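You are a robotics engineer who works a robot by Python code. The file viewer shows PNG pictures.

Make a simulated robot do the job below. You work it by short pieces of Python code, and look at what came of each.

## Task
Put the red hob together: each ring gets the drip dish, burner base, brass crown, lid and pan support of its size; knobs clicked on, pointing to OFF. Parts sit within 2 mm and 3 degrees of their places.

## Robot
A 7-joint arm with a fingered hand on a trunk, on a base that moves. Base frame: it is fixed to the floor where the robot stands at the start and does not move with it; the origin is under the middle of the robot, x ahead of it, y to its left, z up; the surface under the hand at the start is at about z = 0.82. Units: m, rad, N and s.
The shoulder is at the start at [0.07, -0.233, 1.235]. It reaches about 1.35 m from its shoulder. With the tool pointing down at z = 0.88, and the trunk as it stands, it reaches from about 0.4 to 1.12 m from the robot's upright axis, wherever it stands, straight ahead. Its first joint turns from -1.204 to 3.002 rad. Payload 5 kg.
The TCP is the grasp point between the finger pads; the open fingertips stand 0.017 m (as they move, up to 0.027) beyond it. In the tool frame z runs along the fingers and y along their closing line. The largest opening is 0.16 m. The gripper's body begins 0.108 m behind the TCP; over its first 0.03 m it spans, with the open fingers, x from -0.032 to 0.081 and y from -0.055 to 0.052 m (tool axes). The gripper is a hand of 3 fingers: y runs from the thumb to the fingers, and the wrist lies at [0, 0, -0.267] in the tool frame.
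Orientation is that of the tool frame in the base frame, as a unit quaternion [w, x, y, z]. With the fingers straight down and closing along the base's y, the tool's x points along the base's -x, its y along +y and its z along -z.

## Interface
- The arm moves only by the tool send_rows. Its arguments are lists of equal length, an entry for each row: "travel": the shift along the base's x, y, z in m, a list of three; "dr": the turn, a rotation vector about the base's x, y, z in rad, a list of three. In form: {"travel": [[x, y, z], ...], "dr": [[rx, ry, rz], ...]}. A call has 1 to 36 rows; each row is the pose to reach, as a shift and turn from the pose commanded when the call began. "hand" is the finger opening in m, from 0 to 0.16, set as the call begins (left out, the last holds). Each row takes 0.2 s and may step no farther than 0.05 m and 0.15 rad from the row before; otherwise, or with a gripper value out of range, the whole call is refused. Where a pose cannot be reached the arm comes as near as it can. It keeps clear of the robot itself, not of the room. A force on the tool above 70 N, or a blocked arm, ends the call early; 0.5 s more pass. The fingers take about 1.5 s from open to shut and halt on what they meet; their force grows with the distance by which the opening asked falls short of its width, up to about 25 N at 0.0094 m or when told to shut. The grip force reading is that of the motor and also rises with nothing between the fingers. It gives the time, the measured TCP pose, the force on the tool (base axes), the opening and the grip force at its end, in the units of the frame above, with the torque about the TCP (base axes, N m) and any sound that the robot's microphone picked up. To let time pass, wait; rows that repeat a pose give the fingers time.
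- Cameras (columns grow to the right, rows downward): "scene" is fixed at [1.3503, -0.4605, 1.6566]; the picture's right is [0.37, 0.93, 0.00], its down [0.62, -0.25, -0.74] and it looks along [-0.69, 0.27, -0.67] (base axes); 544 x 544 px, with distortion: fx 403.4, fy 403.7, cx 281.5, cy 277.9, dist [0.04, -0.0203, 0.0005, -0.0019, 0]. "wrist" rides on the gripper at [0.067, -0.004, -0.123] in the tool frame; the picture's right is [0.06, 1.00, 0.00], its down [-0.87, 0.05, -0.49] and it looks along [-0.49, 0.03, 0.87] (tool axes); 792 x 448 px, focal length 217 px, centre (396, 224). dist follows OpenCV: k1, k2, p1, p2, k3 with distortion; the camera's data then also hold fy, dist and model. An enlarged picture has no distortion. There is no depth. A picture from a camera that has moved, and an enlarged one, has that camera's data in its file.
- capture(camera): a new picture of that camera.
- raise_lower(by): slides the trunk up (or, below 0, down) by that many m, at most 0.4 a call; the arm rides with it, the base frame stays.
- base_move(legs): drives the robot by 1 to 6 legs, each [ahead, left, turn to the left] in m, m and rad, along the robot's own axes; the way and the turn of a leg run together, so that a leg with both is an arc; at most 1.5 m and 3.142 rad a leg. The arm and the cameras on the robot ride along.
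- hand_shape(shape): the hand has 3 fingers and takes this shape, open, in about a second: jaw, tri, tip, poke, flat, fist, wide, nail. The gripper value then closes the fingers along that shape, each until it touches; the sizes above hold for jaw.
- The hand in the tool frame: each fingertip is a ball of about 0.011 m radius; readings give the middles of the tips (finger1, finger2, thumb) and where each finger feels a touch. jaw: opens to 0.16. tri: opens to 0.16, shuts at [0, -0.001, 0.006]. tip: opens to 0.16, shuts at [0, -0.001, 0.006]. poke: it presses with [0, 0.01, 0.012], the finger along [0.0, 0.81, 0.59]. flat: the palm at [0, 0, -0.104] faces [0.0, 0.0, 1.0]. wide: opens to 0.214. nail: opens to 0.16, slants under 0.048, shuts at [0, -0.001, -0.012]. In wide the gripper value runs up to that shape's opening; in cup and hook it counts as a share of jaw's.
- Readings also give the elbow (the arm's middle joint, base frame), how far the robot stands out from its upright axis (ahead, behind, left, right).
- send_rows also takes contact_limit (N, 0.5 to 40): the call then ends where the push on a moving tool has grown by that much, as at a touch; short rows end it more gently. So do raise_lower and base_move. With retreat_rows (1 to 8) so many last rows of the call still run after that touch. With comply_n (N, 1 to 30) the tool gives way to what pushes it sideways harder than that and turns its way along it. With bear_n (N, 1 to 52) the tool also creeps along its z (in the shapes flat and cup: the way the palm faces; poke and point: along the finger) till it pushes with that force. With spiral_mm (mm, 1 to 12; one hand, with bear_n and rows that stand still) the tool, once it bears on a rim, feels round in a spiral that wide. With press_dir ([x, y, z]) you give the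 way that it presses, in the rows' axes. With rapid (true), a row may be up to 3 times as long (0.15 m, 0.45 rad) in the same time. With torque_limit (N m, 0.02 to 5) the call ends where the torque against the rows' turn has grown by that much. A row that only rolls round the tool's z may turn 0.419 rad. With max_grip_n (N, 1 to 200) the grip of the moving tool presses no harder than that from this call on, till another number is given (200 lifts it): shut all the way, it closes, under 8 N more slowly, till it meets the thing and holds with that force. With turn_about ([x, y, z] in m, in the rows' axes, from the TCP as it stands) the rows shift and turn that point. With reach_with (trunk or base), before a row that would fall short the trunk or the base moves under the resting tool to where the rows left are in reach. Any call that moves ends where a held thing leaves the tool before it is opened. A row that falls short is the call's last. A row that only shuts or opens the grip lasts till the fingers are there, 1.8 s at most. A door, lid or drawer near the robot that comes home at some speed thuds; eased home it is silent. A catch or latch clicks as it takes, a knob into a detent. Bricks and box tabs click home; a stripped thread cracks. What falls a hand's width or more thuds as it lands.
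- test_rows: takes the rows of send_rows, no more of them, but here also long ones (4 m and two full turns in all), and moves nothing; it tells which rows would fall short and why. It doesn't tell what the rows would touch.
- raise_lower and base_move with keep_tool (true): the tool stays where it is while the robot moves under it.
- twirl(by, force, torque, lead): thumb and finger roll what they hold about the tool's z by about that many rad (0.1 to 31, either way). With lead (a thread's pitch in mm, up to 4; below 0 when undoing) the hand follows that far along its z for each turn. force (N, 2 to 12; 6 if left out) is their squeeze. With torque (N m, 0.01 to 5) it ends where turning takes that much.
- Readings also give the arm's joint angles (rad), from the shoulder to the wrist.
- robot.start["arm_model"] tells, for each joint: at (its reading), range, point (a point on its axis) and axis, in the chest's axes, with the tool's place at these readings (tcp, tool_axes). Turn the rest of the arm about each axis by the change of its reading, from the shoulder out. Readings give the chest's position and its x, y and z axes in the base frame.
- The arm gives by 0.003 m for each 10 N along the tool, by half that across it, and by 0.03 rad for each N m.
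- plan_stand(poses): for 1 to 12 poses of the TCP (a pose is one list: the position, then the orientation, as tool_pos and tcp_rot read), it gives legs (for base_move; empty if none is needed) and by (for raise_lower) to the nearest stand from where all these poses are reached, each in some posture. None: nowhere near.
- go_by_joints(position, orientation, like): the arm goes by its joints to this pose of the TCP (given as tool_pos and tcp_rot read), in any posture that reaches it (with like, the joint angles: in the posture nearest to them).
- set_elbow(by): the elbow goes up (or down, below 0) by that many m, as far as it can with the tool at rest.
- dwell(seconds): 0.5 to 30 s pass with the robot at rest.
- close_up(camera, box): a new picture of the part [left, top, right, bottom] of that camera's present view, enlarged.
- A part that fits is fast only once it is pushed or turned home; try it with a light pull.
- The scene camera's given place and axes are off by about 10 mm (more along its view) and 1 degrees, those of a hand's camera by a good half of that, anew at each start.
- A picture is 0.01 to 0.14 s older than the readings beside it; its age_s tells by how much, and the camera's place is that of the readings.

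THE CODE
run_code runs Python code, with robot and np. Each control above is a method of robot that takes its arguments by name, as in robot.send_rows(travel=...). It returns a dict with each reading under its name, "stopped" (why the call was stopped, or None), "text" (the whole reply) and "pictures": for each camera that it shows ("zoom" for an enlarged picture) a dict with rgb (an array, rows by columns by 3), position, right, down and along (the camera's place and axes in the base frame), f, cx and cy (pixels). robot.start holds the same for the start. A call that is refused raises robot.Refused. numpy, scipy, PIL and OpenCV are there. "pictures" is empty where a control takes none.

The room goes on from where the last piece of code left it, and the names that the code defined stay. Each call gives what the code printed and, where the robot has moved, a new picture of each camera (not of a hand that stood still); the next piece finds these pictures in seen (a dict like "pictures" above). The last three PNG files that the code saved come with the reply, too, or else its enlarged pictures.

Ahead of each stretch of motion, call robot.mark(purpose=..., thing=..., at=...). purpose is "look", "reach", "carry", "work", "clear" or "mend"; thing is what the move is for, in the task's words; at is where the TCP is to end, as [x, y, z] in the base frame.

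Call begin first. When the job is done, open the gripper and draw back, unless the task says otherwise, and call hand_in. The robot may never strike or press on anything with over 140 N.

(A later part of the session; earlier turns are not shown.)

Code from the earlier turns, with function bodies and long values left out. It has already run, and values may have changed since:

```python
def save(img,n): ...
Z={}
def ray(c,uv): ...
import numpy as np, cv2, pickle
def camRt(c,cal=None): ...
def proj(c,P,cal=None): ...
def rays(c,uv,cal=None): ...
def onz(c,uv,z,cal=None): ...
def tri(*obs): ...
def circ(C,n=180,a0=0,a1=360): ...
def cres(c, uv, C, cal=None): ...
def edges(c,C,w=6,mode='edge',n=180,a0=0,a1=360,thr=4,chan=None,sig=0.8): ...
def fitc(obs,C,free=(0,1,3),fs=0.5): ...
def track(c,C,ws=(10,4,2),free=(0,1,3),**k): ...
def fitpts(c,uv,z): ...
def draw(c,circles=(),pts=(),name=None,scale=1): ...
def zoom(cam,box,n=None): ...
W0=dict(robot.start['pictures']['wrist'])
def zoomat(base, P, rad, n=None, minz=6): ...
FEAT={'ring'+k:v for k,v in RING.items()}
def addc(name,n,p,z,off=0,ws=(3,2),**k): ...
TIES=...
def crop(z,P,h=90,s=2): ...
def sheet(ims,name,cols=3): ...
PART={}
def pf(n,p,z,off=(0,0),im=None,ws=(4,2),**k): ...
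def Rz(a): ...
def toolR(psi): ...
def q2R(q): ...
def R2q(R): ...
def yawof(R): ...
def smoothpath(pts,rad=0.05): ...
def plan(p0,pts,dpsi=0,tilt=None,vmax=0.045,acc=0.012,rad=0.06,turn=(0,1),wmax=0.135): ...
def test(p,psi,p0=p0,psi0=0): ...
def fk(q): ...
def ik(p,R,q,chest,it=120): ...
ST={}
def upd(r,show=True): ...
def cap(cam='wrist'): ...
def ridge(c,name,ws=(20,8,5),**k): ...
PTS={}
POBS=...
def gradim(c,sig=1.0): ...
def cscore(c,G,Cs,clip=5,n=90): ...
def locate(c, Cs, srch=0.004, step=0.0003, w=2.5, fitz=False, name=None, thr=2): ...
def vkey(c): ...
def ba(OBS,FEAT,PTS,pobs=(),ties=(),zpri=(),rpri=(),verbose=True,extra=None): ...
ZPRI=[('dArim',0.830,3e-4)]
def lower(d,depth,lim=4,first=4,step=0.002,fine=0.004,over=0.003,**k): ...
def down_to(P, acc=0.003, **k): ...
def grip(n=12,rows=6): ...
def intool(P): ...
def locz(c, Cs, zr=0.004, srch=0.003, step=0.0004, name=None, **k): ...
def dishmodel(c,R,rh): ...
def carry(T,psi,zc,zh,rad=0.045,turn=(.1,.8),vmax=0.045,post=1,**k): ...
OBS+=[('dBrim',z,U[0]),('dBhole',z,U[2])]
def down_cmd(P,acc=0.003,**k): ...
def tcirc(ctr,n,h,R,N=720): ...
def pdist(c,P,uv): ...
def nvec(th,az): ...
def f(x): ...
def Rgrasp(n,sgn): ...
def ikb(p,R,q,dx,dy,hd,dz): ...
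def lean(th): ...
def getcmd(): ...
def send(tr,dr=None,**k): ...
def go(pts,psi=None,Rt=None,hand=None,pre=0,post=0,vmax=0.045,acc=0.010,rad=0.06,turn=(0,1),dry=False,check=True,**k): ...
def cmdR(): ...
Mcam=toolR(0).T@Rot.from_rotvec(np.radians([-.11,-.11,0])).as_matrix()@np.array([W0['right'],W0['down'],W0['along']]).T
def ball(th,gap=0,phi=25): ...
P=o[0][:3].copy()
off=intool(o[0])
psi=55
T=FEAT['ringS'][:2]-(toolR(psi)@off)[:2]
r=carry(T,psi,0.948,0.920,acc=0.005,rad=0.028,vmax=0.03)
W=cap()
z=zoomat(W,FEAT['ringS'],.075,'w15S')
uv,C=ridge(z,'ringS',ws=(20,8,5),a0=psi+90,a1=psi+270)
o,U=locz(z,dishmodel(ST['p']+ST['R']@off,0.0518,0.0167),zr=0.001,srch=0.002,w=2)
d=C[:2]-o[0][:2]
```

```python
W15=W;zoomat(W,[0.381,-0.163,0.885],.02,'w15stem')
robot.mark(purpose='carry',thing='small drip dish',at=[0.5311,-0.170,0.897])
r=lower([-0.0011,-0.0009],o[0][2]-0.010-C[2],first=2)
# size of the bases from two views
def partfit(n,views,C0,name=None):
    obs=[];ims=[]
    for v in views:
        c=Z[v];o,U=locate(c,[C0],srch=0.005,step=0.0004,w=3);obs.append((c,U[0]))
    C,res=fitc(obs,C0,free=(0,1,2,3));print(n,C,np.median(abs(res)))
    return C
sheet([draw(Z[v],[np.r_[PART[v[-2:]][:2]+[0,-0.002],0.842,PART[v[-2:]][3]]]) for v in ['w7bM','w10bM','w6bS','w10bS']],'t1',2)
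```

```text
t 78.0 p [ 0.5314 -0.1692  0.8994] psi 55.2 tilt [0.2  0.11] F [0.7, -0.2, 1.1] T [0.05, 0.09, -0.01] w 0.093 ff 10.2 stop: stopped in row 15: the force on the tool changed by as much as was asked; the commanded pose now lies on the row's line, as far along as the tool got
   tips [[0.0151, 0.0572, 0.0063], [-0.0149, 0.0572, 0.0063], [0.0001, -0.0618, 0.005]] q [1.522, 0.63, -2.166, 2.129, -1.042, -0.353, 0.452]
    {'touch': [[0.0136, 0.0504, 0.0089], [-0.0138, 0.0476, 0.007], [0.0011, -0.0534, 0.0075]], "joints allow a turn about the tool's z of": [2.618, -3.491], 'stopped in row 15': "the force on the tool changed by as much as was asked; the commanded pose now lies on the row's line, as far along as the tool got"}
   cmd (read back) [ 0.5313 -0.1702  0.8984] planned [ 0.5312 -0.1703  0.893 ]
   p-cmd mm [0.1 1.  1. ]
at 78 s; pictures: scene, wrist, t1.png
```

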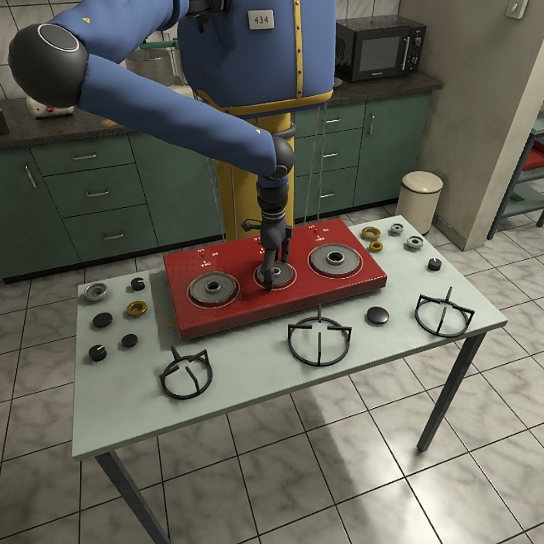

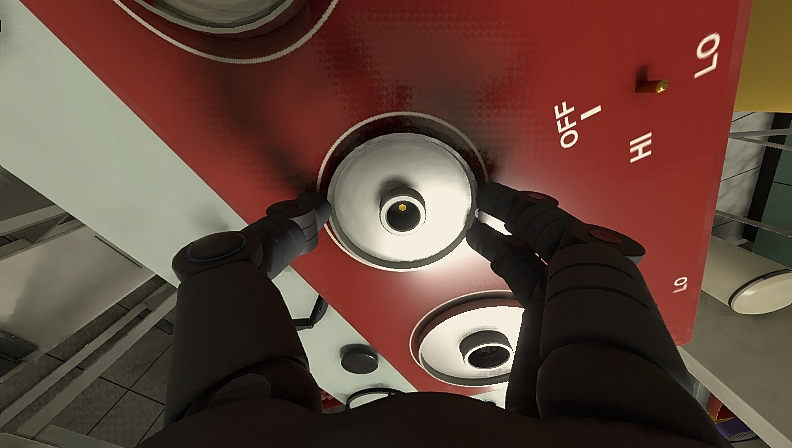

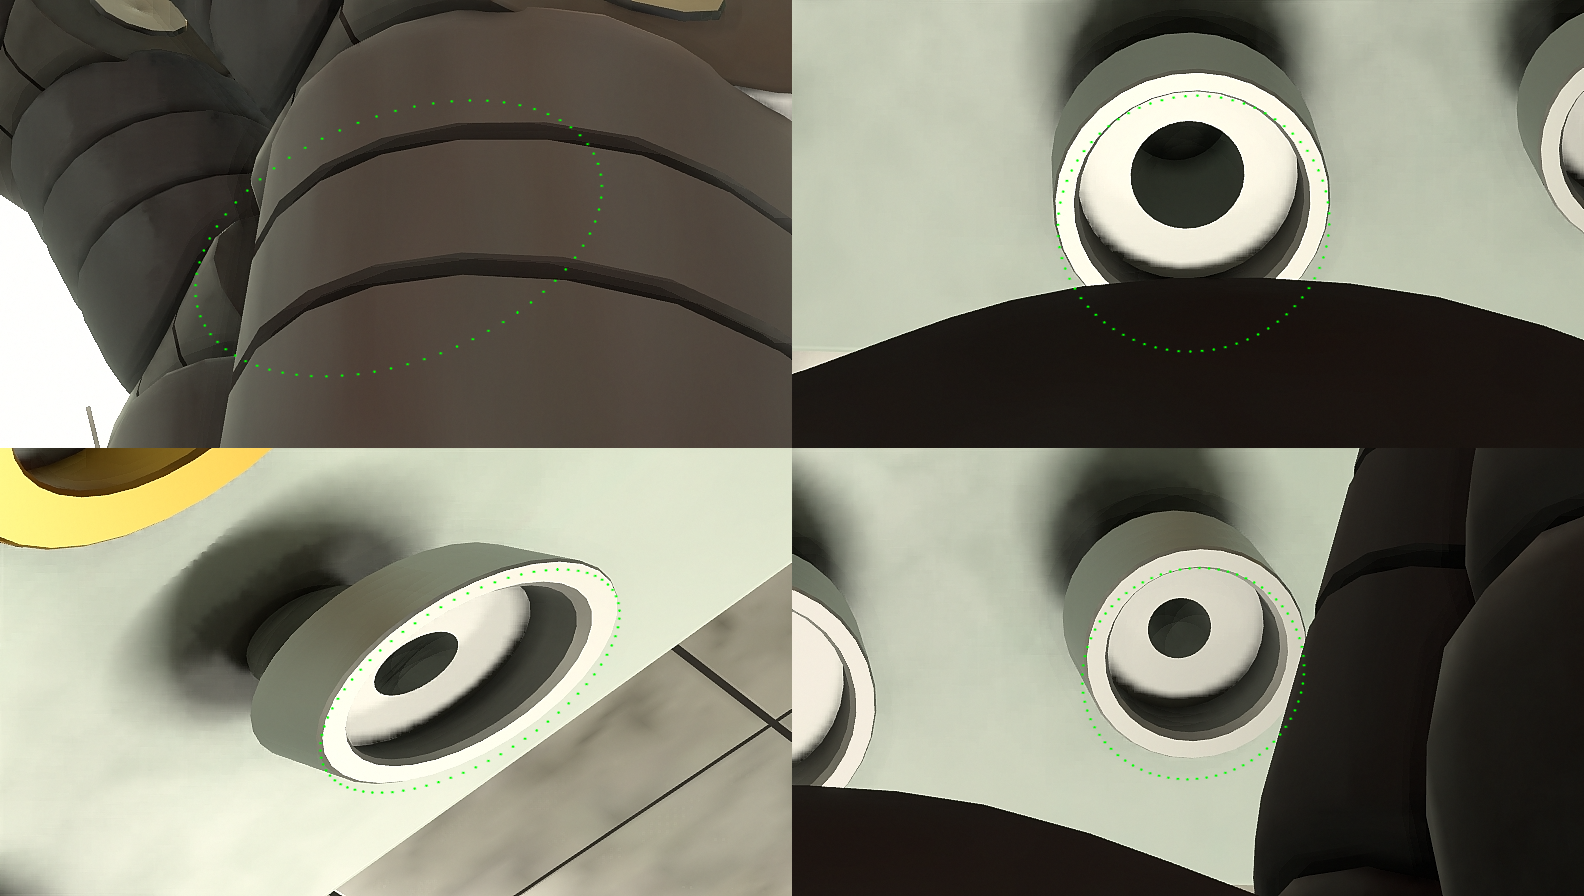

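```python
ba(OBS,FEAT,PTS,POBS,TIES,ZPRI)
def mv(name,C0,*obs,free=(0,1,2,3)):
    ob=[(Z[v],np.array(p,float)-off) for v,off,p in obs]
    C,res=fitc(ob,C0,free=free,fs=2);print(name,C,np.round(np.abs(res).max(),1));return C
bS=mv('bS top',[.419,.33,.842,.022],('s0bS',(720,0),[(828,165),(895,124),(985,175),(912,211)]),('w6bS',(0,448),[(322,745),(560,559),(617,610),(375,783),(430,615)]),('w10bS',(792,448),[(1087,655),(1203,547),(1305,645),(1190,757)]))
mv('bS flange bottom',bS-[0,0,.01,0],('s0bS',(720,0),[(905,243),(850,228),(960,230)]),free=(2,))
mv('bS flange bottom',bS-[0,0,.01,0],('w6bS',(0,448),[(251,715),(475,543),(330,600)]),('w10bS',(792,448),[(1063,610),(1175,511)]),free=(2,))
mv('bS hole',bS-[0,0,.006,.015],('w6bS',(0,448),[(374,682),(440,632),(458,648),(392,696)]),('w10bS',(792,448),[(1148,628),(1181,598),(1211,628),(1179,658)]),free=(2,3))
mv('bS recess',bS-[0,0,0,.005],('w6bS',(0,448),[(347,725),(560,580),(590,615),(385,765)]),free=(3,))
mv('bS spigot',np.r_[bS[:2],.82,.01],('w6bS',(0,448),[(248,655),(300,592)]),free=(3,))
bM=mv('bM top',[.508,.342,.842,.027],('s0bM',(360,0),[(447,160),(530,110),(651,178),(565,226)]),('w10bM',(792,0),[(1055,205),(1195,70),(1329,200),(1085,283)]))
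mv('bM flange bottom',bM-[0,0,.01,0],('w10bM',(792,0),[(1052,160),(1190,33)]),free=(2,))
mv('bM hole',bM-[0,0,.006,.015],('w10bM',(792,0),[(1131,175),(1190,121),(1244,175),(1186,228)]),free=(2,3))
cL=mv('cL top',[.403,.237,.834,.032],('s0cL',(0,360),[(72,525),(170,469),(298,548),(200,600)]),('w6cL',(0,0),[(229,290),(505,45),(588,120),(305,372),(330,135)]))
mv('cL hole',cL-[0,0,0,.012],('w6cL',(0,0),[(279,270),(480,100),(533,150),(335,330)]),free=(3,))
mv('cL flange bottom',cL-[0,0,.008,0],('w6cL',(0,0),[(191,285),(270,140),(400,58)]),free=(2,))
cS=mv('cS top',[.475,.213,.834,.022],('s0cS',(720,360),[(823,525),(895,483),(986,538),(915,580)]),('w6cS',(792,0),[(1070,250),(1255,107),(1326,175),(1150,328)]))
mv('cS hole',cS-[0,0,0,.012],('w6cS',(792,0),[(1123,248),(1228,159),(1270,195),(1165,284)]),free=(3,))
mv('colS outer',FEAT['colS'],('w6colS',(792,448),[(1057,615),(1115,558),(1291,735),(1238,796)]),free=(0,1,3))
mv('colS chamfer',FEAT['colS'],('w6colS',(792,448),[(1079,622),(1122,582),(1272,725),(1232,772)]),free=(0,1,3))
mv('colS bore',FEAT['colS']-[0,0,.0015,0],('w6colS',(792,448),[(1096,630),(1130,598),(1258,725),(1222,762)]),free=(0,1,3))
k3=mv('k3 top',[.626,.332,.842,.018],('s0k3',(720,360),[(838,522),(905,485),(991,540),(925,578)]),('w7k3',(0,0),[(277,230),(400,145),(508,220),(385,297)]))
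mv('k3 bottom',np.r_[k3[:2],.82,.019],('w7k3',(0,0),[(260,115),(380,37),(470,80)]),free=(3,))
```

```text
cal {'scene': array([-0.0022, -0.0011, -0.0036, -0.008 , -0.0074,  0.0054]), 'wrist': array([-0.0053,  0.0025, -0.003 ,  0.0029, -0.0066, -0.0023])}
sd [0.0019 0.0009 0.0022 0.0007 0.0015 0.0012 0.0006 0.0007 0.0005 0.0012 0.0014 0.0019]
views (mm, mrad)
 [[-0.8  0.9 -0.4 -0.1 -1.7  1.4]
 [ 0.5 -0.7  0.4  0.7  0.1 -1. ]
 [-0.  -0.4  0.4  0.2  0.3  0.2]
 [ 0.4  0.2  0.8 -0.1  0.3  0. ]
 [-0.3 -0.4 -1.   1.5 -0.5  0.4]
 [ 0.3  0.5 -0.9 -0.6  0.7  0.2]
 [-0.2 -0.3  0.7 -0.8  0.4 -1.4]
 [-0.2  0.3 -0.2 -0.5 -0.1  0. ]]
colL [0.541  0.0204 0.8943 0.0254] [0.85, 0.64]
colM [ 0.5268 -0.3504  0.8943  0.0209] [0.27, 0.21]
colS [ 0.534  -0.17    0.8943  0.0157] [0.58, 0.54]
dAhole [ 0.7508 -0.3036  0.8218  0.0215] [0.71, 0.47, 0.35, 0.64]
dArim [ 0.7511 -0.304   0.83    0.062 ] [0.33, 0.28, 0.26, 0.3]
dBhole [0.6076 0.2146 0.8219 0.0167] [0.41, 0.2, 0.23]
dBrim [0.6077 0.2146 0.8299 0.0519] [1.84, 0.53, 0.26]
dLhole [ 0.733  -0.6443  0.8219  0.0268] [0.14, 0.17, 0.3, 0.37]
dLrim [ 0.733  -0.6442  0.83    0.072 ] [0.19, 0.27, 0.22, 0.34]
ringL [0.541  0.02   0.8795 0.0814] [0.1, 0.09, 0.52]
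ringM [ 0.5268 -0.3505  0.8794  0.0714] [0.12, 0.08, 0.22, 0.22]
ringS [ 0.5337 -0.1702  0.8795  0.0613] [0.1, 0.1, 0.07, 0.1, 0.18]
bS top [0.4195 0.3249 0.8437 0.0217] 10.2
bS flange bottom [0.4195 0.3249 0.8323 0.0217] 0.8
bS flange bottom [0.4195 0.3249 0.8326 0.0217] 5.9
bS hole [0.4195 0.3249 0.8369 0.0064] 4.6
bS recess [0.4195 0.3249 0.8437 0.0179] 3.0
bS spigot [0.4195 0.3249 0.82   0.0098] 4.9
bM top [0.5096 0.3363 0.8434 0.0267] 6.1
bM flange bottom [0.5096 0.3363 0.8325 0.0267] 1.3
bM hole [0.5096 0.3363 0.8368 0.0113] 0.3
cL top [0.4019 0.2341 0.8325 0.0319] 9.4
cL hole [0.4019 0.2341 0.8325 0.0225] 1.4
cL flange bottom [0.4019 0.2341 0.8244 0.0319] 3.3
cS top [0.4733 0.2108 0.8326 0.0219] 1.6
cS hole [0.4733 0.2108 0.8326 0.0124] 1.0
colS outer [ 0.5329 -0.1686  0.8943  0.0159] 0.3
colS chamfer [ 0.5323 -0.1682  0.8943  0.0127] 4.8
colS bore [ 0.5332 -0.17    0.8928  0.0111] 0.4
k3 top [0.625  0.3287 0.8415 0.0181] 5.8
k3 bottom [0.625  0.3287 0.82   0.0186] 2.0
at 78 s; pictures: none, as the robot has not moved
```

```python
RAD=dict(S=0.0219,M=0.0269,L=0.0319)
def basemodel(c,k): R=RAD[k];return [[c[0],c[1],c[2],R-0.0003],[c[0],c[1],c[2],R-0.004],[c[0],c[1],c[2]-0.0066,R-0.0155]]
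def crownmodel(c,k): R=RAD[k];return [[c[0],c[1],c[2],R-0.0002],[c[0],c[1],c[2],R-0.0095]]
def release(thing,w,up=0.022):
    c=ST['cmd'].copy();robot.mark(purpose='clear',thing=thing,at=[c[0],c[1],c[2]+up])
    return go([(c[0],c[1],c[2]+up)],hand=w,pre=2,acc=0.012)
def reach(thing,P,psi,w,zc,zh,zg,turn=(0,.7),**k):
    c=ST['cmd'].copy();robot.mark(purpose='reach',thing=thing,at=[P[0],P[1],zg])
    return go([(c[0],c[1],max(zc,c[2]+.005)),(P[0],P[1],zc),(P[0],P[1],zh)],psi=psi,hand=w,turn=turn,rad=0.04,**k)
PART['bS']=bS;PART['bM']=bM;PART['cL']=cL;PART['cS']=cS;PART['k3']=k3
r=release('small drip dish',0.118)
r=reach('small burner base',bS,40,0.062,0.945,0.872,0.8435)
W=cap();z=zoomat(W,bS,.04,'w16')
o,U=locz(z,basemodel(bS,'S'),zr=0.002,w=2.5,name='t1');print(intool(o[0]))
S=cap('scene');z=zoomat(S,FEAT['ringS'],.08);save(z['rgb'],'t2.png')
```

```text
t 80.4 p [ 0.5302 -0.1696  0.9211] psi 55.2 tilt [ 0.15 -0.05] F [-0.8, -0.7, 0.2] T [0.01, 0.02, -0.03] w 0.1178 ff 0.1 stop: None
   tips [[0.0154, 0.0694, 0.0053], [-0.0146, 0.0698, 0.0063], [-0.0004, -0.0719, 0.0047]] q [1.55, 0.639, -2.15, 2.161, -1.07, -0.335, 0.478]
    {"joints allow a turn about the tool's z of": [2.443, -3.491]}
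   p-cmd mm [-1.1  0.6  0.7]
t 84.7 p [0.4169 0.3235 0.8714] psi 40.1 tilt [ 0.15 -0.07] F [-0.3, 0.7, 0.3] T [0.02, 0.03, -0.05] w 0.062 ff 0.1 stop: None
   tips [[0.015, 0.0415, 0.0065], [-0.0156, 0.041, 0.0059], [-0.0002, -0.0434, 0.0046]] q [1.374, -0.305, -2.03, 1.663, -1.19, -0.229, 1.271]
    {"joints allow a turn about the tool's z of": [1.745, -4.363]}
   p-cmd mm [-2.6 -1.4 -0.6]
located [0.4216 0.3247 0.8431] shift mm [0.01 0.01 0.45] n [180, 180, 180] res 0.39 r [0.0215, 0.018, 0.0064]
[-0.0043 -0.0022  0.0283]
at 85 s; pictures: scene, wrist, t1.png, t2.png
```

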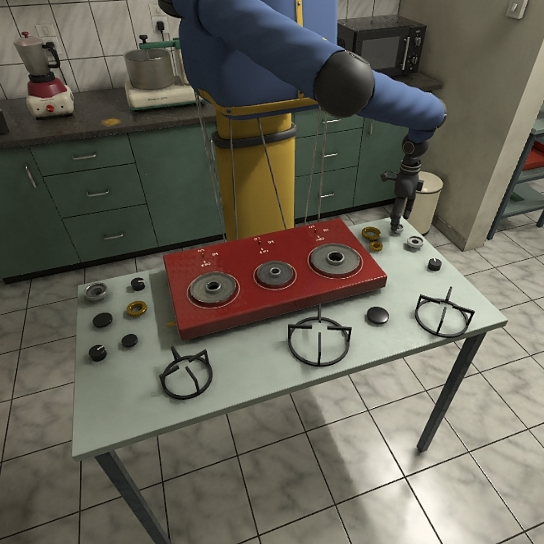

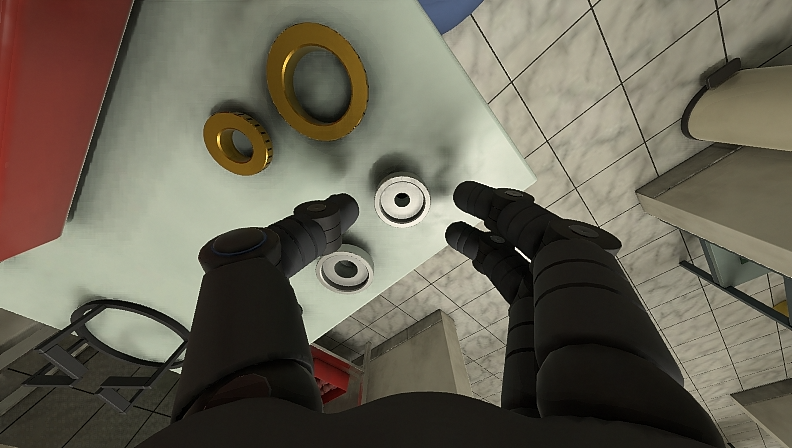

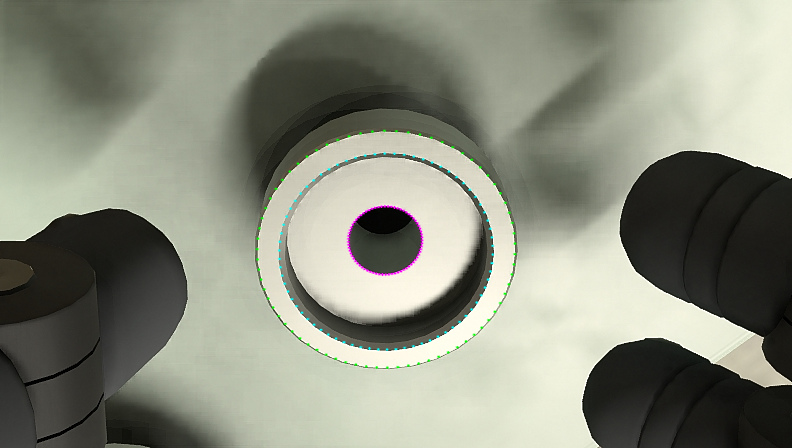

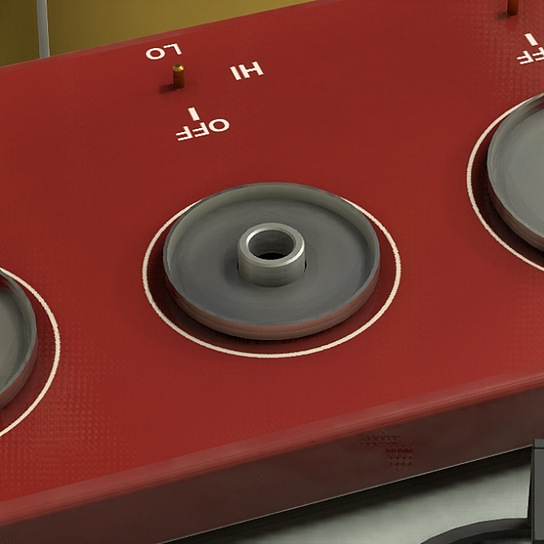

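```python
for n in ['cL','cS','bM']: zoomat(W,PART[n][:3],.04,'w16'+n)
P=o[0][:3].copy()
robot.mark(purpose='reach',thing='small burner base',at=[P[0],P[1],0.8435])
r=down_cmd([P[0],P[1],0.8435],acc=0.004)
r=grip(10,6)
W=cap();z=zoomat(W,P,.04,'w17')
o,U=locz(z,basemodel(P,'S'),zr=0.002,w=2.5,name='t1');off=intool(o[0]);print(off)
```

```text
t 86.1 p [0.4209 0.3234 0.8422] psi 40.1 tilt [ 0.04 -0.11] F [-0.5, 0.4, 1.0] T [0.0, 0.0, 0.02] w 0.062 ff 0.1 stop: None
   tips [[0.015, 0.0415, 0.0065], [-0.0156, 0.041, 0.0059], [-0.0002, -0.0434, 0.0046]] q [1.339, -0.305, -2.059, 1.62, -1.164, -0.244, 1.232]
    {"joints allow a turn about the tool's z of": [1.92, -4.189]}
   p-cmd mm [-0.7 -1.3 -1.3]
t 88.6 p [0.421  0.3236 0.8424] psi 40.1 tilt [ 0.15 -0.07] F [0.2, 0.1, 0.3] T [0.02, -0.01, 0.01] w 0.0369 ff 8.7 stop: None
   tips [[0.0153, 0.0289, 0.0065], [-0.0153, 0.0274, 0.0058], [-0.0001, -0.0289, 0.0056]] q [1.339, -0.305, -2.059, 1.62, -1.162, -0.246, 1.232]
    {'mean force': [0.05, -0.12, 0.2], 'touch': [[0.0114, 0.0218, 0.0055], [-0.0104, 0.0217, 0.0064], [0.0007, -0.0197, 0.0045]], "joints allow a turn about the tool's z of": [1.92, -4.189]}
   p-cmd mm [-0.6 -1.1 -1.1]
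located [0.4209 0.3242 0.8448] shift mm [ 0.13  0.15 -0.3 ] n [180, 176, 180] res 0.40 r [0.0215, 0.018, 0.0064]
[-0.0003  0.0006 -0.0024]
at 89 s; pictures: scene, wrist, t1.png
```

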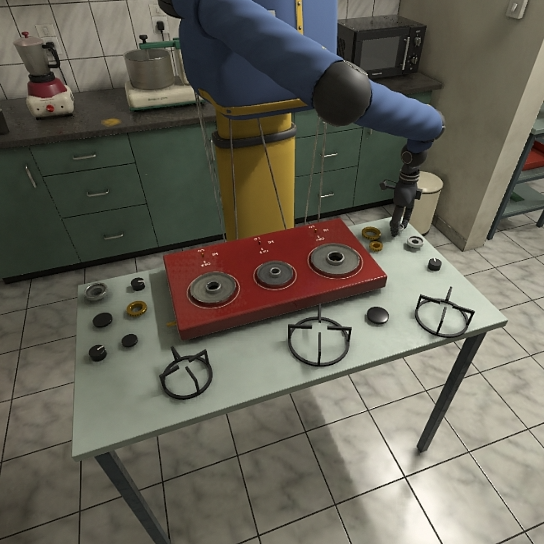

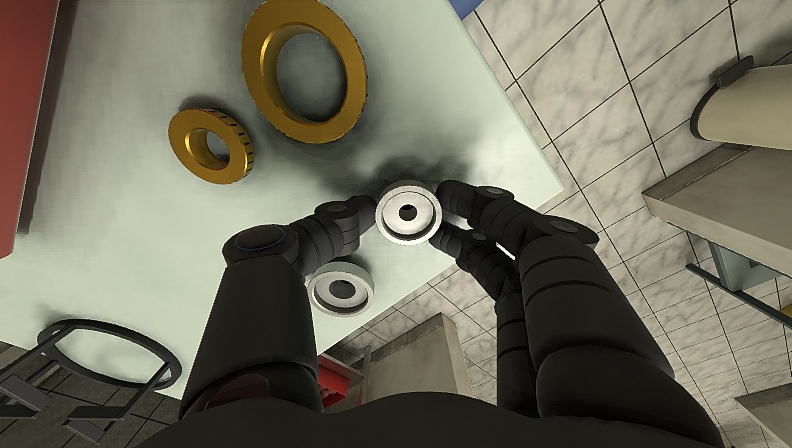

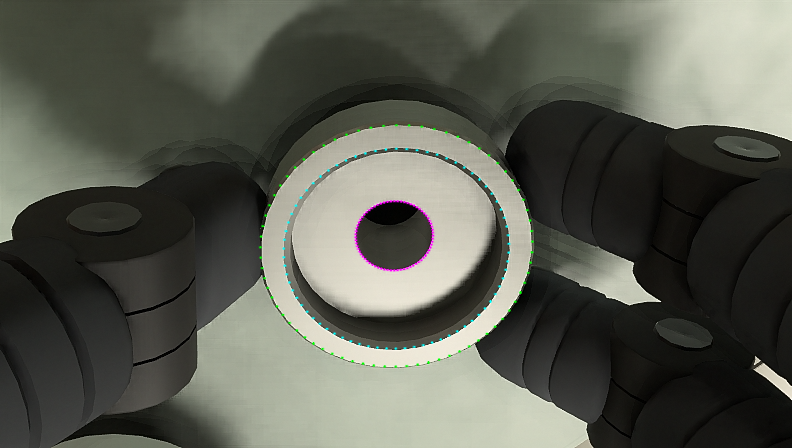

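```python
def ringfit(W,k,psi,name=None,span=110):
    z=zoomat(W,FEAT['ring'+k],FEAT['ring'+k][3]+.012,name)
    uv,C=ridge(z,'ring'+k,ws=(14,7,4),a0=psi+180-span,a1=psi+180+span)
    C2,res=fitc([(z,uv)],C,(0,1,2),fs=0.7);ok=abs(res)<1.2;C2,res=fitc([(z,uv[ok])],C2,(0,1,2),fs=0.7)
    print('ring',k,len(uv),ok.sum(),'fixed z',C[:3],'free z',C2[:3],'res %.2f'%np.median(abs(res)))
    return z,C,C2,uv[ok]
def hover(thing,k,off,psi,zc,zh,zend,model,vmax=0.04,acc=0.008,zr=0.002,rz=.04):
    T=FEAT['ring'+k][:2]-(toolR(psi)@off)[:2]
    robot.mark(purpose='carry',thing=thing,at=[T[0],T[1],zend])
    r=carry(T,psi,zc,zh,acc=acc,rad=0.035,vmax=vmax)
    assert not r['stopped']
    W=cap();z,C,C2,uv=ringfit(W,k,psi);OBS.append(('ring'+k,z,uv))
    c=ST['p']+ST['R']@off;z2=zoomat(W,c,rz)
    o,U=locz(z2,model(c,k),zr=zr,srch=0.002,w=2.5);print('in tool',intool(o[0]))
    d=C2[:2]-o[0][:2];e=(ST['p']-ST['cmd'])[:2];print('d',d,'d fixed z',C[:2]-o[0][:2],'p-cmd',e)
    return W,z,z2,C2,o,d,e
W,z,z2,C,o,d,e=hover('small burner base','S',off,40,0.965,0.927,0.904,basemodel)
draw(z,[C],name='t1');draw(z2,o+[[C[0],C[1],C[2]+.015,.0158],[C[0],C[1],C[2]+.015,.0127]],name='t2')
```

```text
t 93.9 p [ 0.5355 -0.1716  0.9253] psi 40.1 tilt [ 0.15 -0.07] F [-0.1, 0.4, -1.4] T [-0.03, 0.01, -0.02] w 0.0362 ff 9.9 stop: None
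   tips [[0.0153, 0.0289, 0.0065], [-0.0153, 0.0274, 0.0058], [-0.0001, -0.0289, 0.0056]] q [1.538, 0.648, -2.135, 2.154, -1.08, -0.337, 0.731]
    {'touch': [[0.0124, 0.022, 0.0063], [-0.0095, 0.0211, 0.0062], [0.0019, -0.0201, 0.0047]], "joints allow a turn about the tool's z of": [2.269, -3.84]}
   p-cmd mm [ 1.7 -0.8 -1.7]
ring S 199 198 fixed z [ 0.5342 -0.1699  0.8795] free z [ 0.5341 -0.1699  0.8788] res 0.11
located [ 0.5329 -0.1706  0.9269] shift mm [-1.2  -0.4   1.23] n [163, 173, 180] res 0.50 r [0.0215, 0.018, 0.0064]
in tool [ 0.0013  0.0025 -0.0016]
d [0.0012 0.0007] d fixed z [0.0013 0.0007] p-cmd [ 0.0017 -0.0008]
at 94 s; pictures: scene, wrist, t1.png, t2.png
```

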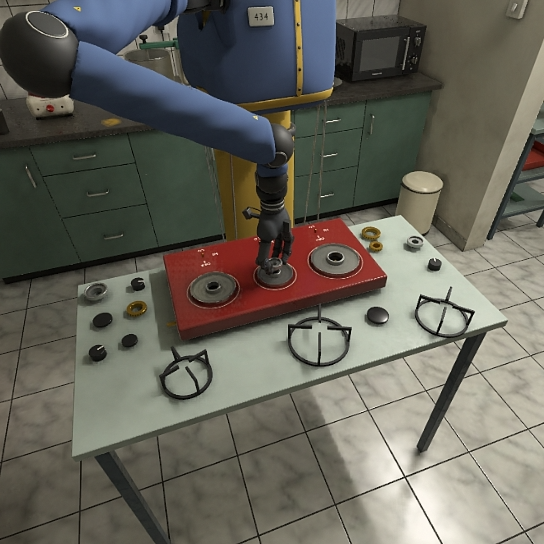

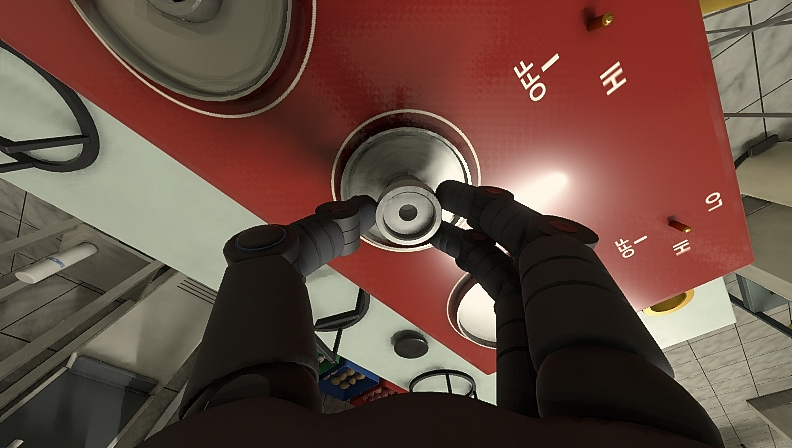

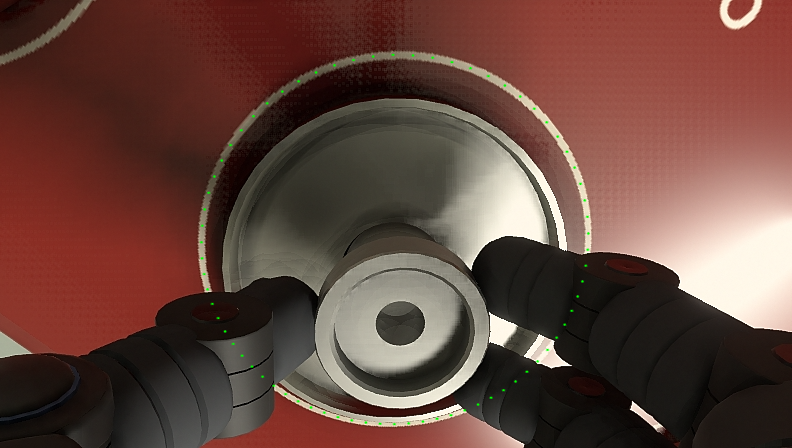

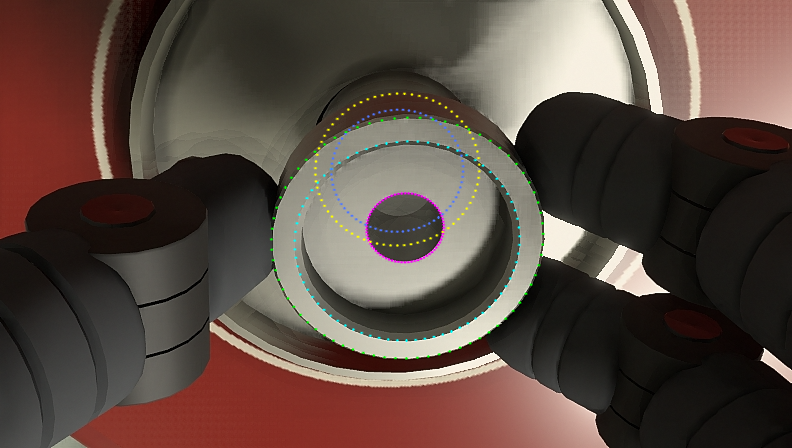

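```python
def camM(c): return np.array([c['right'],c['down'],c['along']]).T
def toolfromcam(c):
    R=camM(c)@Mcam.T;U_,_,V_=np.linalg.svd(R);return U_@V_
for n,c,p in [('W0',W0,(0.681,-0.1329,1.156)),('w3',Z['w3dA'],(0.7504,-0.3018,0.8377)),('w13',Z['w13'],(0.6106,0.1843,0.8377)),('w17',Z['w17'],(0.421,0.3236,0.8424)),('w14',Z['w14'],(0.6112,0.1908,0.8495)),('w15',Z['w15S'],(0.5322,-0.1689,0.9201)),('w6',Z['w6L'],(0.5382,0.021,0.9204)),('w4',Z['w4M'],(0.529,-0.3498,0.92)),('w5',Z['w5dL'],(0.7348,-0.6393,0.8498)),('w11',Z['w11'],(0.5343,0.1397,0.9114)),('now',W,ST['p'])]:
    R=toolfromcam(c);print(n,R.T@(c['position']-np.array(p)),round(yawof(R),2))
print(ST['r']['pictures']['wrist']['position'] if ST['r']['pictures'] else None,W['position'],seen['wrist']['position'])
```

```text
W0 [ 0.0645 -0.0031 -0.1229] 0.0
w3 [ 0.0656 -0.0033 -0.1217] -49.9
w13 [ 0.0666 -0.0044 -0.1228] 80.07
w17 [ 0.0658 -0.0055 -0.1234] 40.01
w14 [ 0.0673 -0.0039 -0.123 ] 80.06
w15 [ 0.0666 -0.0049 -0.1227] 55.27
w6 [ 0.0663 -0.0037 -0.1224] 20.08
w4 [ 0.0678 -0.0032 -0.1235] -50.02
w5 [ 0.0664 -0.0058 -0.1214] -39.91
w11 [ 0.0675 -0.004  -0.1219] 87.62
now [ 0.0675 -0.0037 -0.1228] 40.05
None [ 0.486  -0.2181  1.0479] [ 0.486  -0.2181  1.0479]
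at 94 s; pictures: none, as the robot has not moved
```

```python
MM=np.array([0.0666,-0.0040,-0.1226])
def camtool(c): R=toolfromcam(c);return np.array(c['position'])-R@MM,R
def intool(P,c=None):
    p,R=camtool(c or W);return R.T@(np.array(P[:3])-p)
def corr(W,k,C,o,Tabs=None):
    pc,R=camtool(W);e=((pc+ST['p'])/2-ST['cmd'])[:2];d=C[:2]-o[:2]
    Tabs=FEAT['ring'+k][:2] if Tabs is None else Tabs
    a=d+0.7*e;b=Tabs-(o[:2]-pc[:2])-ST['cmd'][:2];print('d',d,'e',e,'rel',a,'abs',b,'in tool',intool(o,W));return 0.65*a+0.35*b
dd=corr(W,'S',C,o[0]);print(dd)
robot.mark(purpose='carry',thing='small burner base',at=[*(ST['cmd'][:2]+dd),0.904])
r=lower(dd,o[0][2]-(C[2]+0.015+0.011),first=2,lim=4)
W=cap();z,C,C2,uv=ringfit(W,'S',40);z2=zoomat(W,ST['p'],.04)
o,U=locz(z2,basemodel(ST['p']+ST['R']@[0.0005,0.002,-0.002],'S'),zr=0.002,srch=0.002,name='t1');print('top over hob',o[0][2]-C2[2],'off',o[0][:2]-C2[:2])
```

```text
d [0.0012 0.0007] e [ 0.0013 -0.0009] rel [0.0021 0.    ] abs [ 0.0016 -0.0007] in tool [ 0.0004  0.0021 -0.0015]
[ 0.0019 -0.0002]
t 98.0 p [ 0.5362 -0.1706  0.9048] psi 40.1 tilt [0.11 0.04] F [-0.5, 1.0, 2.2] T [0.05, 0.04, -0.01] w 0.0358 ff 9.8 stop: stopped in row 18: the force on the tool changed by as much as was asked; the commanded pose now lies on the row's line, as far along as the tool got
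   tips [[0.0153, 0.0289, 0.0065], [-0.0153, 0.0274, 0.0058], [-0.0002, -0.0289, 0.0038]] q [1.501, 0.642, -2.138, 2.122, -1.061, -0.356, 0.705]
    {'touch': [[0.012, 0.0223, 0.0061], [-0.0094, 0.0206, 0.0058], [0.0, -0.0198, 0.0039]], "joints allow a turn about the tool's z of": [2.269, -3.665], 'stopped in row 18': "the force on the tool changed by as much as was asked; the commanded pose now lies on the row's line, as far along as the tool got"}
   cmd (read back) [ 0.5353 -0.1708  0.9038] planned [ 0.5357 -0.1711  0.901 ]
   p-cmd mm [0.9 0.2 1. ]
ring S 185 185 fixed z [ 0.534  -0.1708  0.8795] free z [ 0.5339 -0.1708  0.8789] res 0.13
located [ 0.5342 -0.1703  0.9054] shift mm [-0.24 -0.15  0.6 ] n [179, 173, 180] res 0.54 r [0.0215, 0.018, 0.0064]
top over hob 0.026499584207638982 off [0.0003 0.0005]
at 98 s; pictures: scene, wrist, t1.png
```

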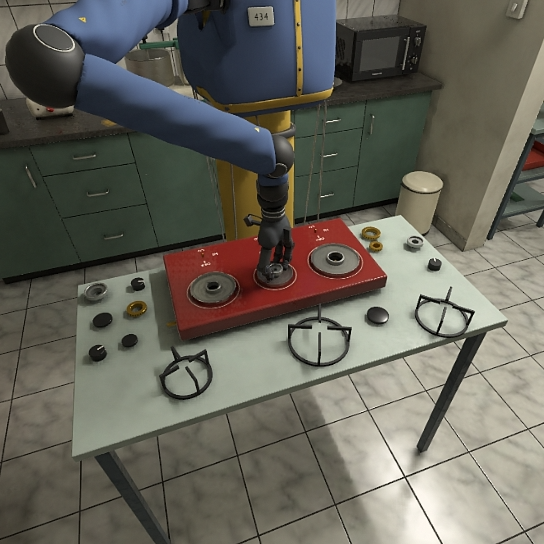

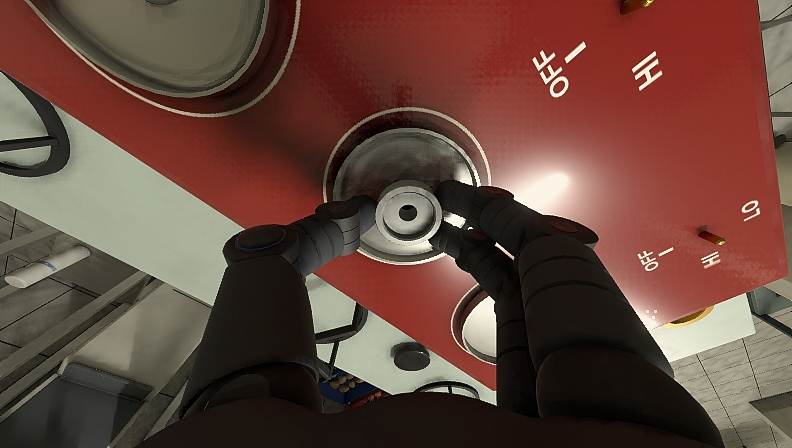

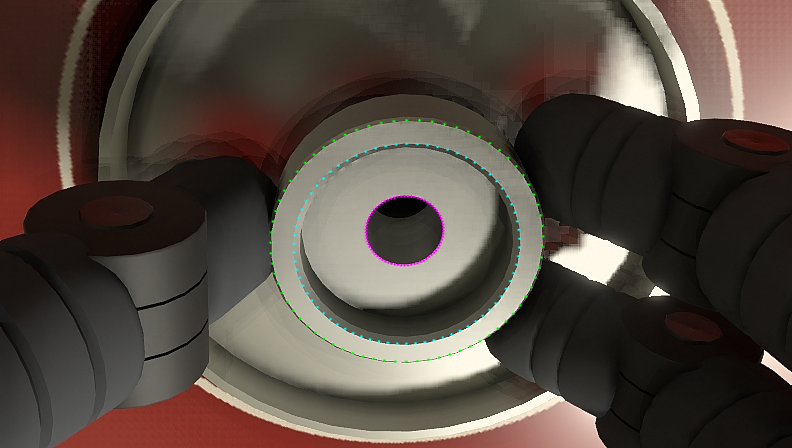

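```python
o2,U=locz(Z['w16bM'],basemodel(bM,'M'),zr=0.001);bM[:2]=(bM[:2]+o2[0][:2])/2
for n in ['cL','cS']:
    o2,U=locz(Z['w16'+n],crownmodel(PART[n],n[1]),zr=0.002);PART[n][:2]=(PART[n][:2]+o2[0][:2])/2
r=release('small burner base',0.054)
r=reach('medium burner base',bM,35,0.072,0.95,0.872,0.8435)
W=cap();z=zoomat(W,bM,.04,'w18')
o,U=locz(z,basemodel(bM,'M'),zr=0.002,w=2.5,name='t1');print(intool(o[0]))
S=cap('scene');z=zoomat(S,FEAT['ringS'],.06);save(z['rgb'],'t2.png')
```

```text
located [0.5103 0.3358 0.8442] shift mm [ 0.16  0.11 -0.2 ] n [145, 176, 171] res 0.58 r [0.0265, 0.0229, 0.0113]
located [0.4041 0.2322 0.8343] shift mm [-0.   -0.2  -0.16] n [158, 176] res 0.28 r [0.0317, 0.0224]
located [0.476  0.2085 0.8332] shift mm [ 0.33 -0.07 -0.44] n [162, 154] res 0.53 r [0.0217, 0.0125]
t 100.3 p [ 0.5344 -0.1706  0.9255] psi 40.1 tilt [ 0.15 -0.07] F [0.0, -0.1, 0.3] T [-0.01, -0.04, -0.01] w 0.0547 ff 0.1 stop: None
   tips [[0.0151, 0.0368, 0.0055], [-0.0148, 0.0392, 0.0056], [0.0002, -0.0388, 0.0053]] q [1.529, 0.651, -2.122, 2.152, -1.087, -0.34, 0.73]
    {"joints allow a turn about the tool's z of": [2.269, -3.665]}
   p-cmd mm [-0.9  0.2 -0.3]
t 104.9 p [0.5101 0.3338 0.8722] psi 35.3 tilt [0.44 0.14] F [1.6, -0.1, 0.2] T [0.03, 0.03, -0.01] w 0.0713 ff 0.0 stop: None
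   tips [[0.0148, 0.0458, 0.0062], [-0.0152, 0.0456, 0.0062], [-0.0005, -0.0484, 0.0053]] q [1.367, -0.265, -1.998, 1.494, -1.178, -0.175, 1.152]
    {"joints allow a turn about the tool's z of": [1.92, -4.363]}
   p-cmd mm [ 0.1 -2.2  0.2]
located [0.5091 0.3357 0.8431] shift mm [ 0.15 -0.08 -0.3 ] n [176, 180, 180] res 0.42 r [0.0265, 0.023, 0.0114]
[-0.0008  0.0029  0.0283]
at 105 s; pictures: scene, wrist, t1.png, t2.png
```

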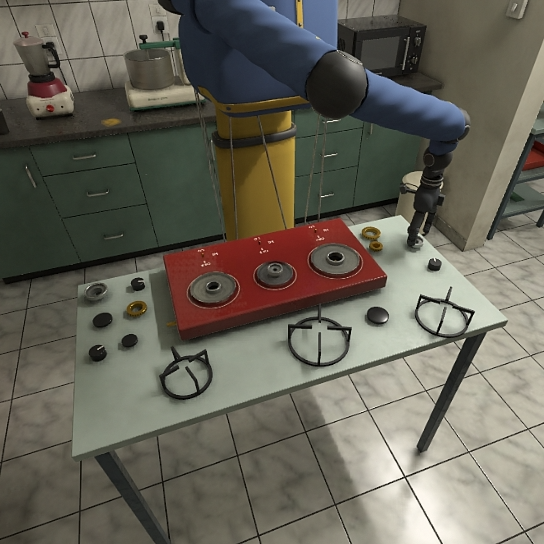

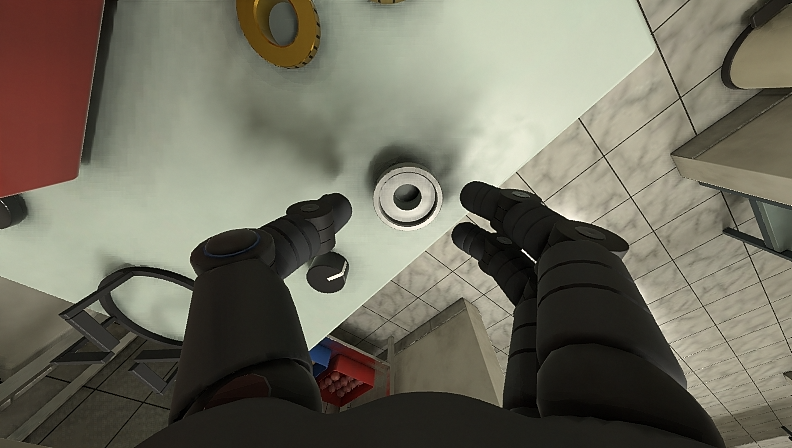

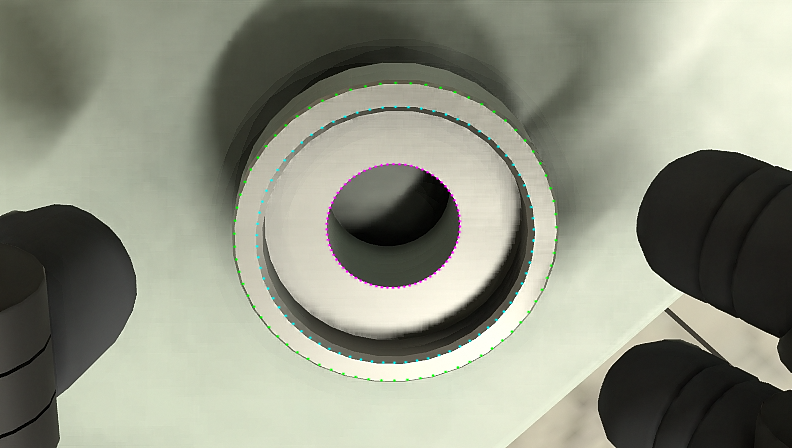

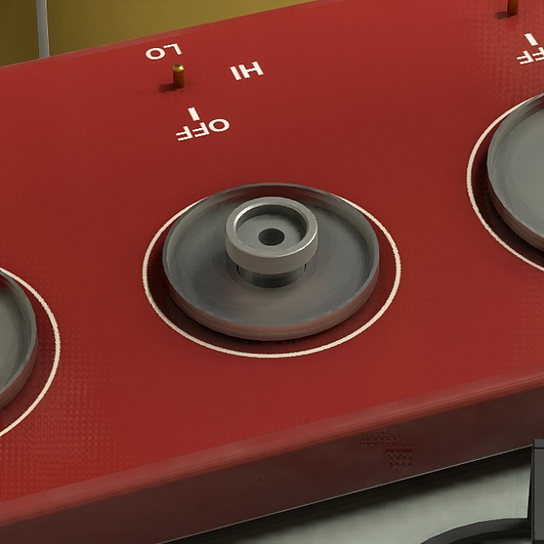

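```python
def pick(thing,P,zg,model,k,n=10,yoff=0.001,wr=(0.02,0.08)):
    global W
    T=np.array(P[:2])-(ST['Rc']@[0,yoff,0])[:2]
    robot.mark(purpose='reach',thing=thing,at=[T[0],T[1],zg])
    down_cmd([T[0],T[1],zg],acc=0.004)
    r=grip(n,6)
    W=cap();z=zoomat(W,P,.045)
    o,U=locz(z,model(P,k),zr=0.002,w=2.5,name='t3');off=intool(o[0]);print('off',off)
    assert r['finger_force']>5 and wr[0]<r['gripper_width']<wr[1] and all(t is not None for t in r['touch'])
    return off
off=pick('medium burner base',o[0][:3],0.844,basemodel,'M')
W,z,z2,C,o,d,e=hover('medium burner base','M',off,-10,0.97,0.927,0.904,basemodel,vmax=0.045)
dd=corr(W,'M',C,o[0]);print(dd)
draw(z,[C]+o,name='t1')
```

```text
t 106.2 p [0.51   0.3338 0.8435] psi 35.3 tilt [0.44 0.14] F [0.6, -0.6, 1.0] T [0.04, 0.02, -0.01] w 0.0713 ff 0.0 stop: None
   tips [[0.0148, 0.0458, 0.0062], [-0.0152, 0.0456, 0.0062], [-0.0005, -0.0484, 0.0053]] q [1.332, -0.272, -2.025, 1.454, -1.155, -0.19, 1.122]
    {"joints allow a turn about the tool's z of": [1.92, -4.189]}
   p-cmd mm [ 0.3 -1.1 -0.5]
t 108.8 p [0.5096 0.334  0.8435] psi 35.3 tilt [0.44 0.14] F [0.1, -0.8, 0.5] T [0.0, -0.02, 0.02] w 0.0453 ff 9.3 stop: None
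   tips [[0.0151, 0.0327, 0.0058], [-0.0158, 0.0334, 0.0056], [-0.0003, -0.034, 0.0052]] q [1.332, -0.272, -2.025, 1.454, -1.155, -0.192, 1.124]
    {'mean force': [-0.01, -0.17, -0.06], 'touch': [[0.0121, 0.0258, 0.0054], [-0.0121, 0.0255, 0.0048], [-0.0002, -0.0249, 0.005]], "joints allow a turn about the tool's z of": [1.92, -4.189]}
   p-cmd mm [-0.1 -0.9 -0.5]
located [0.5109 0.3351 0.8429] shift mm [-0.36 -0.43  0.76] n [163, 171, 180] res 0.52 r [0.0265, 0.023, 0.0114]
off [-0.0012  0.0018  0.0002]
t 114.6 p [ 0.5253 -0.352   0.9278] psi -9.9 tilt [-0.02 -0.23] F [0.7, -0.3, -1.2] T [0.02, 0.0, -0.01] w 0.0451 ff 10.5 stop: None
   tips [[0.0151, 0.0327, 0.0058], [-0.0158, 0.0334, 0.0056], [-0.0003, -0.034, 0.0052]] q [1.532, 1.033, -2.119, 2.155, -1.08, -0.335, 1.218]
    {'touch': [[0.0118, 0.0249, 0.006], [-0.0124, 0.0257, 0.0063], [0.0, -0.0245, 0.0055]], "joints allow a turn about the tool's z of": [1.745, -4.189]}
   p-cmd mm [0.  0.1 0.8]
ring M 200 200 fixed z [ 0.527  -0.351   0.8794] free z [ 0.5271 -0.351   0.8804] res 0.09
located [ 0.5275 -0.3514  0.9278] shift mm [-0.15 -0.18  0.26] n [98, 168, 150] res 0.57 r [0.0265, 0.023, 0.0114]
in tool [ 0.3815 -0.5679 -0.088 ]
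d [-0.0004  0.0004] d fixed z [-0.0005  0.0004] p-cmd [0.     0.0001]
d [-0.0004  0.0004] e [ 0.0003 -0.0003] rel [-0.0002  0.0002] abs [-0.0002  0.0001] in tool [-0.0014  0.0017  0.0001]
[-0.0002  0.0002]
at 115 s; pictures: scene, wrist, t3.png, t1.png
```

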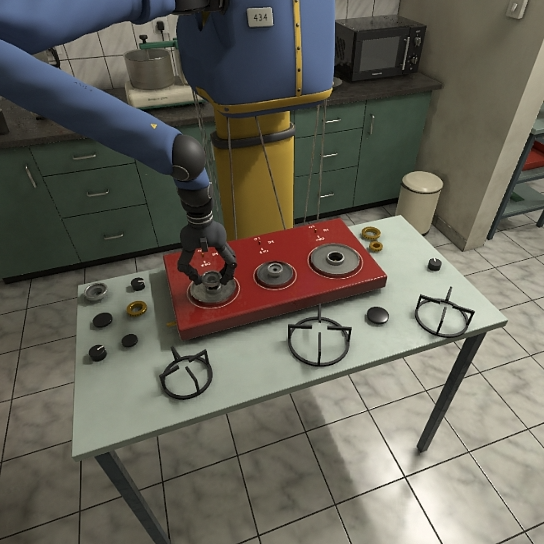

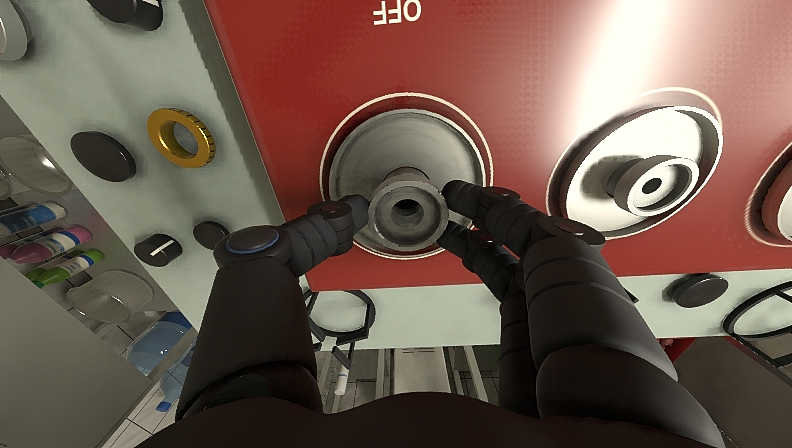

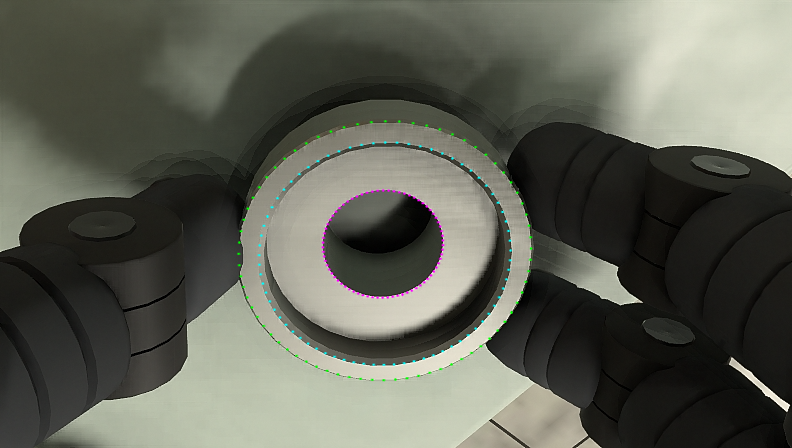

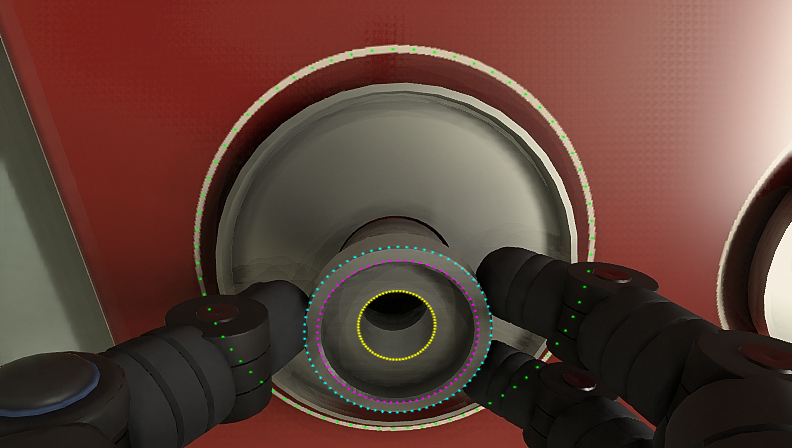

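```python
W19=W
for n in ['cM','lM','lS','k2']: zoomat(W,PART[n][:3]+[0,-.003,.003],.04,'w19'+n)
def setdown(thing,k,dd,o,C,top,model,psi,lim=4):
    global W
    off=intool(o[0],W);depth=o[0][2]-(C[2]+top)
    robot.mark(purpose='carry',thing=thing,at=[*(ST['cmd'][:2]+dd),ST['cmd'][2]-depth])
    r=lower(dd,depth,first=2,lim=lim)
    W=cap();z,C1,C2,uv=ringfit(W,k,psi);p,R=camtool(W);z2=zoomat(W,p,.045)
    o2,U=locz(z2,model(p+R@off,k),zr=0.002,srch=0.002,name='t1');print('top over hob %.4f (want %.4f)'%(o2[0][2]-C2[2],top),'off',o2[0][:2]-C2[:2])
    return o2[0][2]-C2[2],o2[0][:2]-C2[:2]
h,e=setdown('medium burner base','M',dd,o,C,0.026,basemodel,-10)
sheet([Z['w19'+n]['rgb'] for n in ['cM','lM','lS','k2']],'t2',2)
```

```text
t 118.5 p [ 0.5266 -0.351   0.905 ] psi -9.9 tilt [-0.02 -0.23] F [0.9, 0.5, 0.0] T [-0.02, 0.02, 0.05] w 0.0451 ff 9.6 stop: stopped in row 17: the force on the tool changed by as much as was asked; the commanded pose now lies on the row's line, as far along as the tool got
   tips [[0.0151, 0.0327, 0.0058], [-0.0158, 0.0334, 0.0056], [-0.0003, -0.034, 0.0052]] q [1.491, 1.019, -2.124, 2.124, -1.044, -0.358, 1.194]
    {'touch': [[0.0122, 0.0252, 0.0055], [-0.0125, 0.0264, 0.0053], [0.0001, -0.0251, 0.0043]], "joints allow a turn about the tool's z of": [1.745, -4.189], 'stopped in row 17': "the force on the tool changed by as much as was asked; the commanded pose now lies on the row's line, as far along as the tool got"}
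   cmd (read back) [ 0.5249 -0.352   0.905 ] planned [ 0.5251 -0.352   0.902 ]
   p-cmd mm [1.7 1.  0. ]
ring M 189 189 fixed z [ 0.5258 -0.3498  0.8794] free z [ 0.5259 -0.3498  0.881 ] res 0.09
located [ 0.5264 -0.3497  0.9079] shift mm [-0.22 -0.06  0.07] n [150, 178, 179] res 0.49 r [0.0265, 0.0229, 0.0113]
top over hob 0.0269 (want 0.0260) off [0.0005 0.0001]
at 119 s; pictures: scene, wrist, t1.png, t2.png
```

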